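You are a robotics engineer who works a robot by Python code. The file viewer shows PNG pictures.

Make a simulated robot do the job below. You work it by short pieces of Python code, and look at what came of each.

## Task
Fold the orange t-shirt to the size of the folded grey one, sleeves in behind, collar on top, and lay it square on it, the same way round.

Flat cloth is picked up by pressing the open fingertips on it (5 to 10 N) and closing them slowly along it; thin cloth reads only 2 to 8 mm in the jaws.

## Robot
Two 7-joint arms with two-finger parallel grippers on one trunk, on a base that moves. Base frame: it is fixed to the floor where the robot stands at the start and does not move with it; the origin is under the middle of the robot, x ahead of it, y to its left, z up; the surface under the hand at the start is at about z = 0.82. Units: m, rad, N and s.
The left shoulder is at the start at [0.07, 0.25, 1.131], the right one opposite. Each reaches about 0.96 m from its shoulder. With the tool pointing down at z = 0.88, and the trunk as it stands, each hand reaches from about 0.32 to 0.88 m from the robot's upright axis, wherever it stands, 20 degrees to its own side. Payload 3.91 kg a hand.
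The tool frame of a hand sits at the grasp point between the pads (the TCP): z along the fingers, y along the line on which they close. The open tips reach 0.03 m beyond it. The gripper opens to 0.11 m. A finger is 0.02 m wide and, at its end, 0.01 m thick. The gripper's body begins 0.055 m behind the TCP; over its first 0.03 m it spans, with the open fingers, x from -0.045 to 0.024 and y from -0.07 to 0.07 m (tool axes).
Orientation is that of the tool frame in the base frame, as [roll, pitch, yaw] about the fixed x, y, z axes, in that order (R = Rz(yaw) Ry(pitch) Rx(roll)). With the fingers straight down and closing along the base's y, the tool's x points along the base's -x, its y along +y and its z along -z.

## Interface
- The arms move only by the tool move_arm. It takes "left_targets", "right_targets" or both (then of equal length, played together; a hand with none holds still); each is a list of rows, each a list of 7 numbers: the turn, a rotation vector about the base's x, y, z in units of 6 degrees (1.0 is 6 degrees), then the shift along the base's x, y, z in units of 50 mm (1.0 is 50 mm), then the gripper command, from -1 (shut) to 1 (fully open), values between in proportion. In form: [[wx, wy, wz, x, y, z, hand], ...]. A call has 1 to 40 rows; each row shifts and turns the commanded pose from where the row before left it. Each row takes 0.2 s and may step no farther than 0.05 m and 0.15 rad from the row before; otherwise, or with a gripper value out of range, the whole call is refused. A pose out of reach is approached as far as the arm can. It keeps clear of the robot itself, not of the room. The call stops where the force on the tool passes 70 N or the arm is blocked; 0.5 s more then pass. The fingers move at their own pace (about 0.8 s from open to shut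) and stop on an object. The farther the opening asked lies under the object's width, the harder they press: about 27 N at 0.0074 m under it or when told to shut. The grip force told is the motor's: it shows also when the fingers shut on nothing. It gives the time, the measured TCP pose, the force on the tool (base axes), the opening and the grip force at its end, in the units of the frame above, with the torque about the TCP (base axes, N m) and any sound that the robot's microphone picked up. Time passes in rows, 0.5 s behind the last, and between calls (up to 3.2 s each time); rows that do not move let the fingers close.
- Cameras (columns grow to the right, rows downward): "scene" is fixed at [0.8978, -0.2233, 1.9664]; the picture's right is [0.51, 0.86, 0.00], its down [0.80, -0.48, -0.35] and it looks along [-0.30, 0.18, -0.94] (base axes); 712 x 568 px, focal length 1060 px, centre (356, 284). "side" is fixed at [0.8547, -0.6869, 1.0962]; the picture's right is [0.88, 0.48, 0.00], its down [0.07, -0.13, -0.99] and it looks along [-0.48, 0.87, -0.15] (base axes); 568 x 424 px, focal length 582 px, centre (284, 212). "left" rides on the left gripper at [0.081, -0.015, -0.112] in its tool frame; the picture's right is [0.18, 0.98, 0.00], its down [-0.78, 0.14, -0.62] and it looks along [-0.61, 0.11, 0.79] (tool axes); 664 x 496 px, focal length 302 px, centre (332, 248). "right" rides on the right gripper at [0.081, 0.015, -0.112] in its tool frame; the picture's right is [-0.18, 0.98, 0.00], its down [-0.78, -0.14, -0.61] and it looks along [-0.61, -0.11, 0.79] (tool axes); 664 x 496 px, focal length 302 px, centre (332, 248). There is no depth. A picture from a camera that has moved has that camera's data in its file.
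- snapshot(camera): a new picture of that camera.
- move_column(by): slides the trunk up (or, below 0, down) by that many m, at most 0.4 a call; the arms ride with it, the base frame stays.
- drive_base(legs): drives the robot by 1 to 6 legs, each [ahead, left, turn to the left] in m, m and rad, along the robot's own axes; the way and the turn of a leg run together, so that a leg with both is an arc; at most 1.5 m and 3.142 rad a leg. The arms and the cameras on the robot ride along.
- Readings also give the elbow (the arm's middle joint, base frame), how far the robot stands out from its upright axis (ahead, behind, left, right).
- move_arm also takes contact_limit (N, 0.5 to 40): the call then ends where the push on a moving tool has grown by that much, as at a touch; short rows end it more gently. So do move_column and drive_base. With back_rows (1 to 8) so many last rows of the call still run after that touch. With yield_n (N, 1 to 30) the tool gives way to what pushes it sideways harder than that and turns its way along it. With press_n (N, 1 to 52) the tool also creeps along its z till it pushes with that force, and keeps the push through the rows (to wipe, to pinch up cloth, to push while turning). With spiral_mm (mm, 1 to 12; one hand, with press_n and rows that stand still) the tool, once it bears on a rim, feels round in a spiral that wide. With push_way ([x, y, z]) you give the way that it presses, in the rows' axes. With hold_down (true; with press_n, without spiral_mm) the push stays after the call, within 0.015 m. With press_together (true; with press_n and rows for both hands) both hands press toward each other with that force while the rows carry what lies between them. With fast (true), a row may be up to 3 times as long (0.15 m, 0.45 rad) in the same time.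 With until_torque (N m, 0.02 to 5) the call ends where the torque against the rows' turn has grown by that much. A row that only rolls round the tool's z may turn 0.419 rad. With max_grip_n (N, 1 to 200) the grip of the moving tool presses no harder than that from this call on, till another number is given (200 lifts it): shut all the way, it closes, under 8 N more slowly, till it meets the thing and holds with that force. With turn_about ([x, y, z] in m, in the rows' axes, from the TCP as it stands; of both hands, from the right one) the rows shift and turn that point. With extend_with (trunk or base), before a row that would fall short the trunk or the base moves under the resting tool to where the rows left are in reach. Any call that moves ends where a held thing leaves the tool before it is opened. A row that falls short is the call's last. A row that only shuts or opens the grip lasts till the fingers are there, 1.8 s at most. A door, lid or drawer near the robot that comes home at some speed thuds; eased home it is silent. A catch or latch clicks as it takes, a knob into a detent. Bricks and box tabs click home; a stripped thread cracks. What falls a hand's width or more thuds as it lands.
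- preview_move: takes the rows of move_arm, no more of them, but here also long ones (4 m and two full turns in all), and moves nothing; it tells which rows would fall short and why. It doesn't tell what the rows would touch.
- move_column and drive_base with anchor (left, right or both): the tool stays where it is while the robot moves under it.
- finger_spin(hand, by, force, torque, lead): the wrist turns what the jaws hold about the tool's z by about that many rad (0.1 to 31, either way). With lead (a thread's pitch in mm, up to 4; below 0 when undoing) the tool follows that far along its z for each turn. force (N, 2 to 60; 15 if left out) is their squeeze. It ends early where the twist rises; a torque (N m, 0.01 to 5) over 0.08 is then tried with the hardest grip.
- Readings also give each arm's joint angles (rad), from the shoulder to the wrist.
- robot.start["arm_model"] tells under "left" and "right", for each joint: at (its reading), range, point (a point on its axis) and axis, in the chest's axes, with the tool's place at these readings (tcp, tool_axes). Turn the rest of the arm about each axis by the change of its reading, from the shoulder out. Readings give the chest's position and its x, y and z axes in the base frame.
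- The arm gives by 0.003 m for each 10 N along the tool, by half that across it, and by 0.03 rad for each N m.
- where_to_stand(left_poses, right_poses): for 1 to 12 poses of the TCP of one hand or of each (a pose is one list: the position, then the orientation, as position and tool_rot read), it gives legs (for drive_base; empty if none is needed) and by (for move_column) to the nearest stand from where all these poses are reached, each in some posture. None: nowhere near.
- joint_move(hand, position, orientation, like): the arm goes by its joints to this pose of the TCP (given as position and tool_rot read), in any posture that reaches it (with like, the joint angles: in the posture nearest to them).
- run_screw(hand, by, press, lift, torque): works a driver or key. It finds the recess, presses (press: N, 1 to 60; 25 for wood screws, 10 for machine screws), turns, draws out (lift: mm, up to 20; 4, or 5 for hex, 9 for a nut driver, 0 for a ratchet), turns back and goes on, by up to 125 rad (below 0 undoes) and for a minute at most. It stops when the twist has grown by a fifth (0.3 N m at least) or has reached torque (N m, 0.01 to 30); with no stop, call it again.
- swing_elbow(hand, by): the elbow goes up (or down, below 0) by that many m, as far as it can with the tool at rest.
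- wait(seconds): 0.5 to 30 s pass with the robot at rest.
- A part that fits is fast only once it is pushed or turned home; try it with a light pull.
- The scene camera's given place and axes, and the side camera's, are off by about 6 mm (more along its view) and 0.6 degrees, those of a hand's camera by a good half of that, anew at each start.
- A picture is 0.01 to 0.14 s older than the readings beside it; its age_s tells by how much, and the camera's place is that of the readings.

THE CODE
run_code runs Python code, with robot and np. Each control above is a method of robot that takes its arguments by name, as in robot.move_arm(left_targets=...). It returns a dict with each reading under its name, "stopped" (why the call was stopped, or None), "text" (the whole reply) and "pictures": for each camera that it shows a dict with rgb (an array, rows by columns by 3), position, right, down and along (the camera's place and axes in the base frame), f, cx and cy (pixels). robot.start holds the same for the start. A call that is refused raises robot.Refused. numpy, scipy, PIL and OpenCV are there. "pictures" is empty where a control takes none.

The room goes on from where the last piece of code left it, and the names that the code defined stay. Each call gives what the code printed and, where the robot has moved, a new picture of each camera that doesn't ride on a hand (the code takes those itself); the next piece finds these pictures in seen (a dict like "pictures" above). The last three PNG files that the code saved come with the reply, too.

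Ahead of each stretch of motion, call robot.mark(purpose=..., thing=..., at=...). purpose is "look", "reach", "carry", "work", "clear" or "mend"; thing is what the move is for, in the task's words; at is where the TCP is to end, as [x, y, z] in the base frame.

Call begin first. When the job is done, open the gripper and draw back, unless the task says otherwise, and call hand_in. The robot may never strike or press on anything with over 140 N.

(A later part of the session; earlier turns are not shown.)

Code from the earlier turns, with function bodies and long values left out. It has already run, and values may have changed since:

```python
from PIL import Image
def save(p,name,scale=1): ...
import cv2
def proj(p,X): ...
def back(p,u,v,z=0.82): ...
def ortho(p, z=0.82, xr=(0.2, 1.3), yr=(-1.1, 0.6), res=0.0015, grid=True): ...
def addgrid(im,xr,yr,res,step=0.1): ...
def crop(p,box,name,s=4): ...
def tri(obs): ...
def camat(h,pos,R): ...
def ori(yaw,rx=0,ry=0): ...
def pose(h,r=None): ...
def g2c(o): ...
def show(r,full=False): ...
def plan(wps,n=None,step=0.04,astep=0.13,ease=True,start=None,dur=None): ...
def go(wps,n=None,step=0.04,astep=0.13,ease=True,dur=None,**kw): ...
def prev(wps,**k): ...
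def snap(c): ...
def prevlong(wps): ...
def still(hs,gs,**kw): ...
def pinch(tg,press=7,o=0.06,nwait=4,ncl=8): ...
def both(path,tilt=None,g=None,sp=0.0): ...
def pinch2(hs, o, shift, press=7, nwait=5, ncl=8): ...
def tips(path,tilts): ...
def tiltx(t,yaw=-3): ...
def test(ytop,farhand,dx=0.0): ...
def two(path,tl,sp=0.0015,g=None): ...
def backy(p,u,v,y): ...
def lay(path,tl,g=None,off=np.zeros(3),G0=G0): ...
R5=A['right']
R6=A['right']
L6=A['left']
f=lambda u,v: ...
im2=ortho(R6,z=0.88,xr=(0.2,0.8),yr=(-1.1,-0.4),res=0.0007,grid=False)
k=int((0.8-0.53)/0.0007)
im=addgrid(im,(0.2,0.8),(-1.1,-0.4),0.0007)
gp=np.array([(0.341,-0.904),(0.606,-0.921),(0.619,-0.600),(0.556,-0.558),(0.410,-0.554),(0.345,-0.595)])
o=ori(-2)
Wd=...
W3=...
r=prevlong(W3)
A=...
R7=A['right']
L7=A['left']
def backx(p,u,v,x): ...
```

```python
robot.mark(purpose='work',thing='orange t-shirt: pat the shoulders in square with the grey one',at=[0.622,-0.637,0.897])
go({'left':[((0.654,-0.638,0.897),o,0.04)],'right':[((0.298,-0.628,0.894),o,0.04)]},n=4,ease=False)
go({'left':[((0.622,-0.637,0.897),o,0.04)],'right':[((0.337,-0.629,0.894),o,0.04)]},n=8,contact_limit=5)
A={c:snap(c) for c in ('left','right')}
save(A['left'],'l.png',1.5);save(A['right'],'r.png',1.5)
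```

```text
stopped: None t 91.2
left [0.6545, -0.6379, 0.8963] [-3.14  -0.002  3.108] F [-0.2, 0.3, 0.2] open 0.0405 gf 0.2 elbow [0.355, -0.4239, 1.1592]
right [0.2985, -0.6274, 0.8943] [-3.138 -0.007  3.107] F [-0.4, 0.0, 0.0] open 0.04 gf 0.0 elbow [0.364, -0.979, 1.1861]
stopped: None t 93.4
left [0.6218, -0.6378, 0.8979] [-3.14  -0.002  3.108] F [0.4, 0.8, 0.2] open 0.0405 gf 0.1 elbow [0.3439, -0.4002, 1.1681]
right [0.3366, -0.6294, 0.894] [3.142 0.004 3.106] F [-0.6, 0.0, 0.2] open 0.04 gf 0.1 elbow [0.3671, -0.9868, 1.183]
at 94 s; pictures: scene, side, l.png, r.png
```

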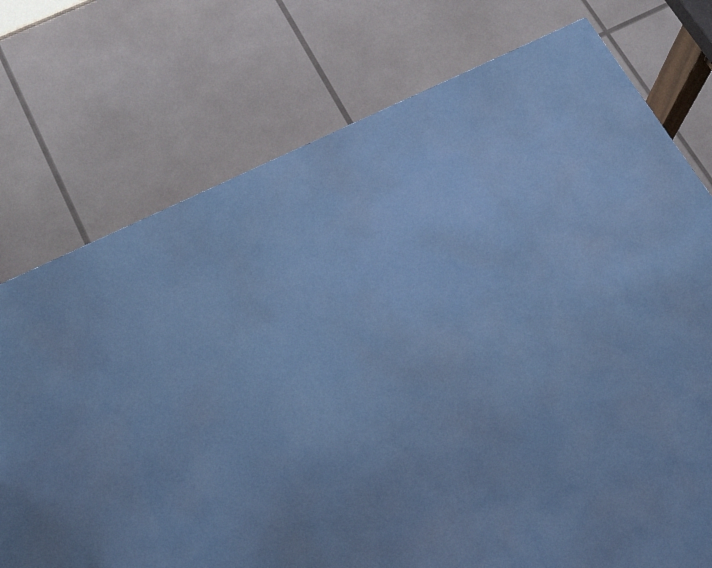

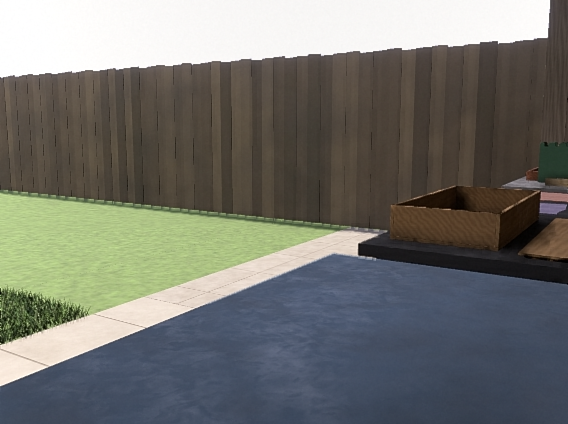

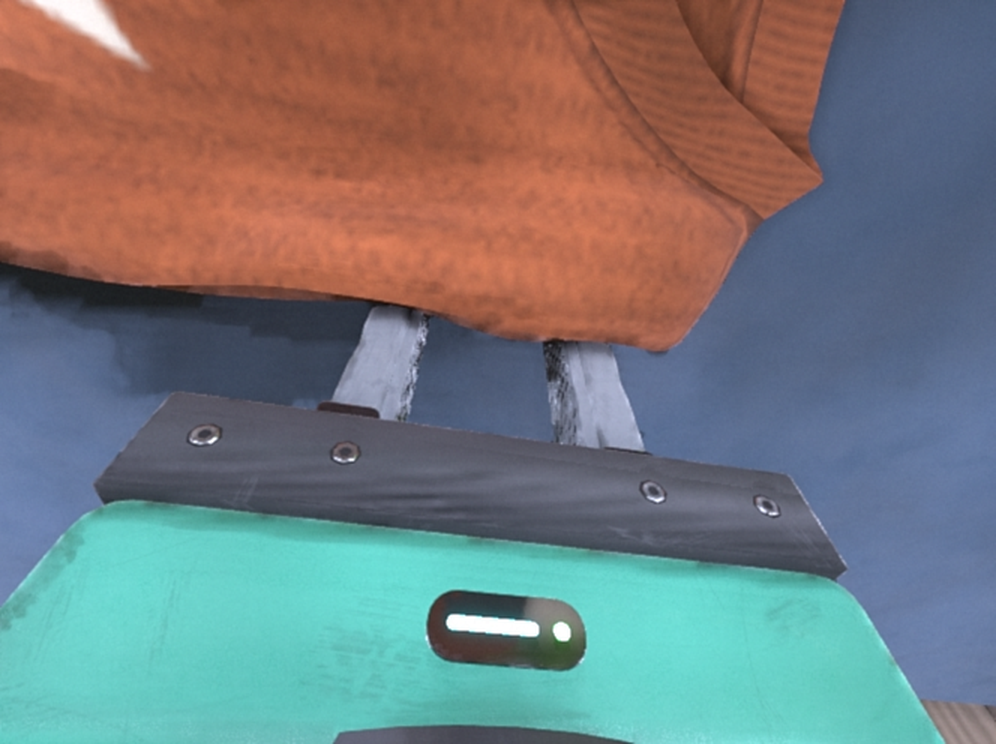

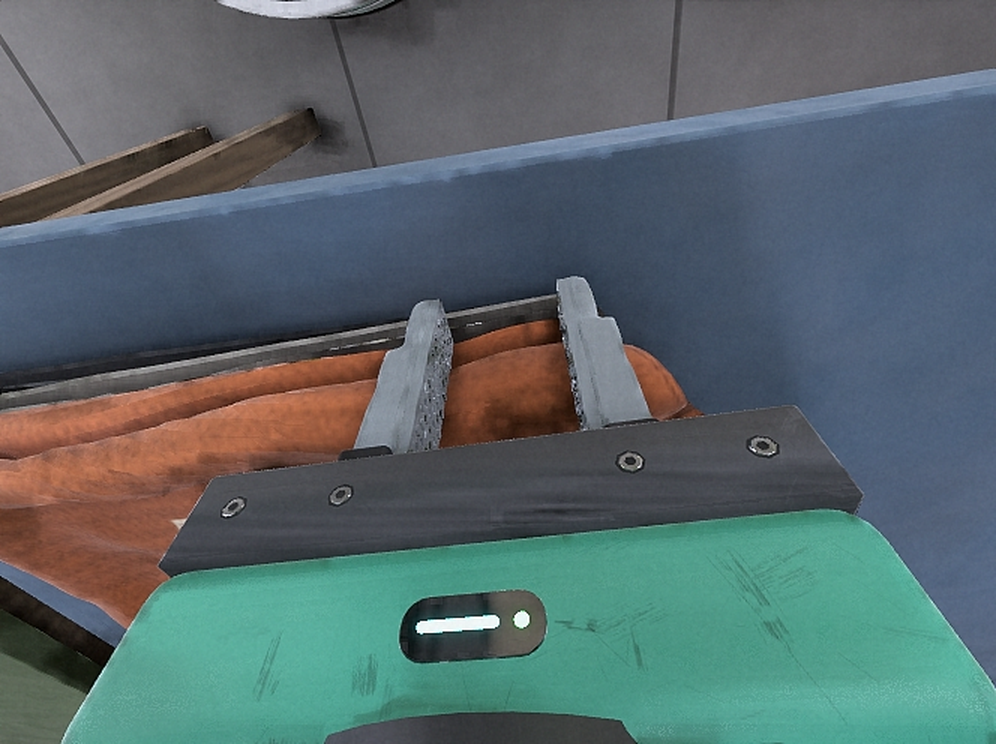

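```python
Wd={'left':[((0.65,-0.638,0.90),o,0.04),((0.655,-0.645,0.96),o,0.06),((0.60,-0.70,1.13),o,0.11)],'right':[((0.308,-0.628,0.897),o,0.04),((0.303,-0.64,0.96),o,0.06),((0.345,-0.74,1.15),o,0.11)]}
r=prevlong(Wd)
if 'every row' in r['text']:
    robot.mark(purpose='clear',thing='orange t-shirt, laid on the grey one',at=[0.60,-0.70,1.13])
    go(Wd,dur=[3,2,5],n=12)
    A={c:snap(c) for c in ('left','right')}
    save(A['left'],'l.png',1.5);save(A['right'],'r.png',1.5)
    R8=A['right'];L8=A['left']
    im=ortho(L8,z=0.882,xr=(0.2,0.8),yr=(-1.1,-0.4),res=0.0007,grid=False); im2=ortho(R8,z=0.882,xr=(0.2,0.8),yr=(-1.1,-0.4),res=0.0007,grid=False)
    k=int((0.8-0.55)/0.0007); im[k:]=im2[k:]; im=addgrid(im,(0.2,0.8),(-1.1,-0.4),0.0007)
    cv2.polylines(im,[np.array([[(-0.4-y)/0.0007,(0.8-x)/0.0007] for x,y in gp]).astype(np.int32)],True,(0,255,255),1)
    Image.fromarray(im).save('ro.png')
```

```text
every row is in reach
stopped: None t 97.1
left [0.5998, -0.7001, 1.1301] [-3.14   0.007  3.107] F [0.1, -0.2, -0.1] open 0.1098 gf 0.0 elbow [0.3322, -0.4409, 1.2789]
right [0.3438, -0.7404, 1.1495] [3.138 0.    3.107] F [0.3, -0.2, 0.1] open 0.1095 gf 0.0 elbow [0.3341, -1.1108, 1.3061]
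at 97 s; pictures: scene, side, l.png, r.png, ro.png
```

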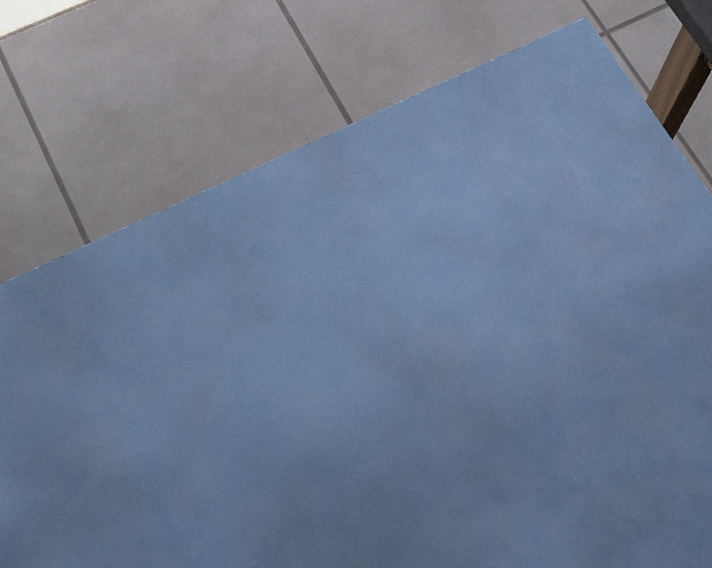

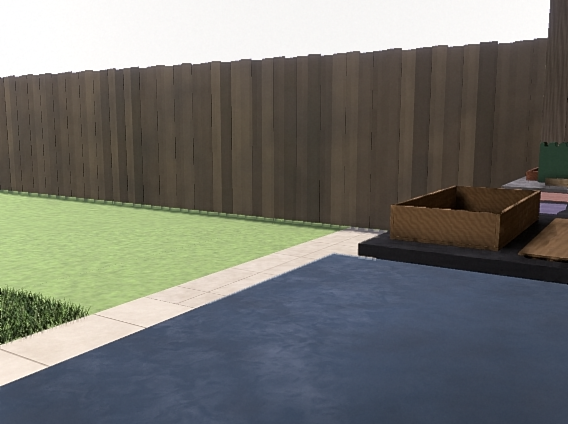

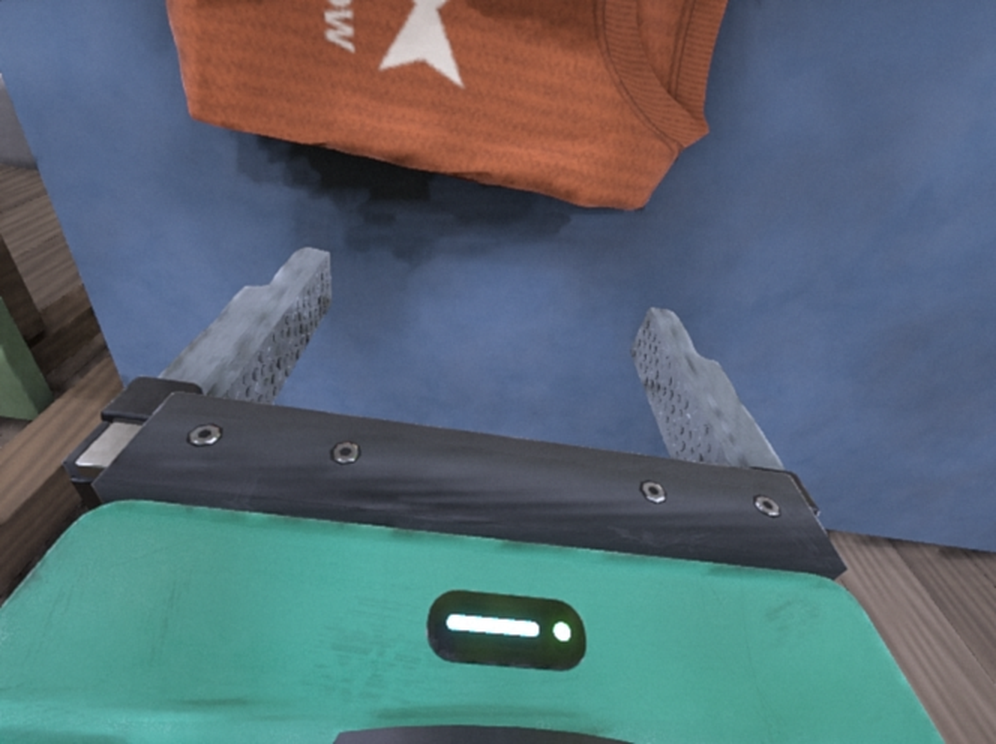

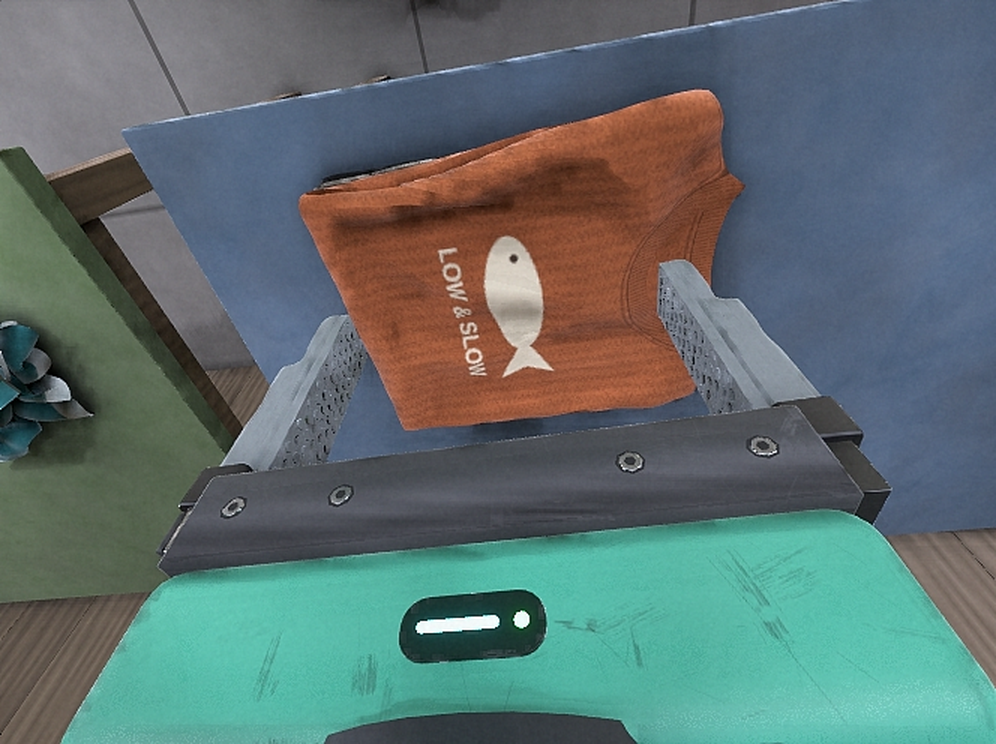

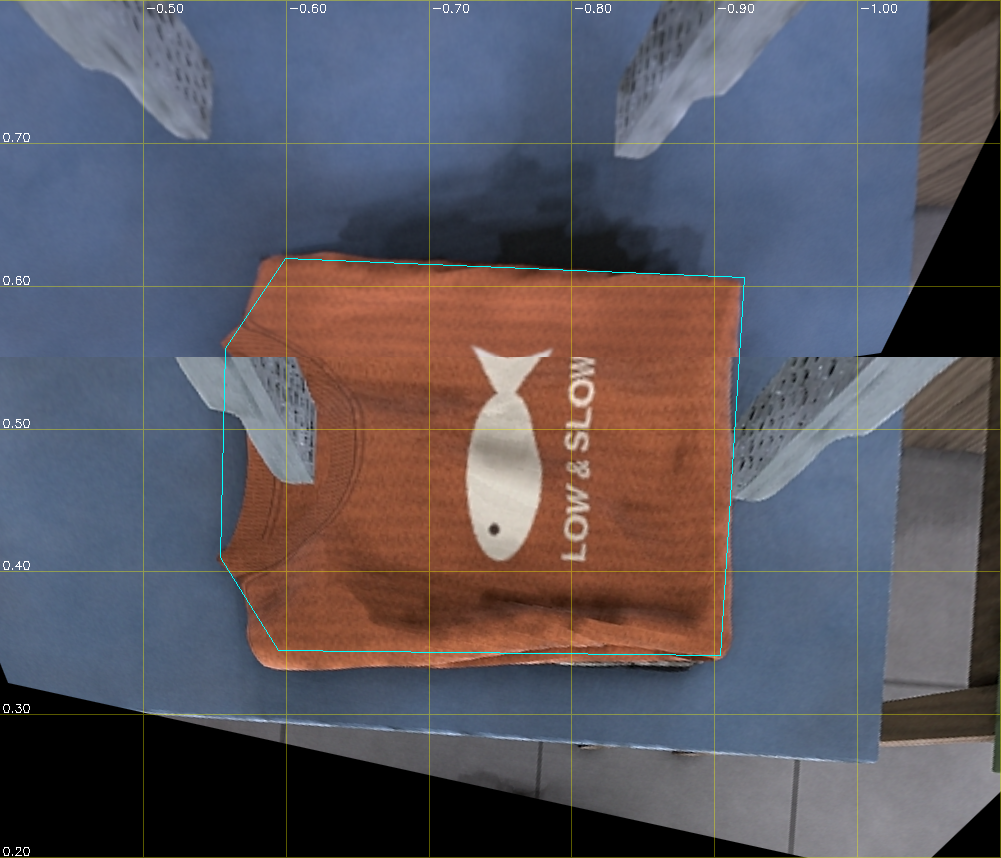

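Request:
hand_in()

```text
Handed in.
```

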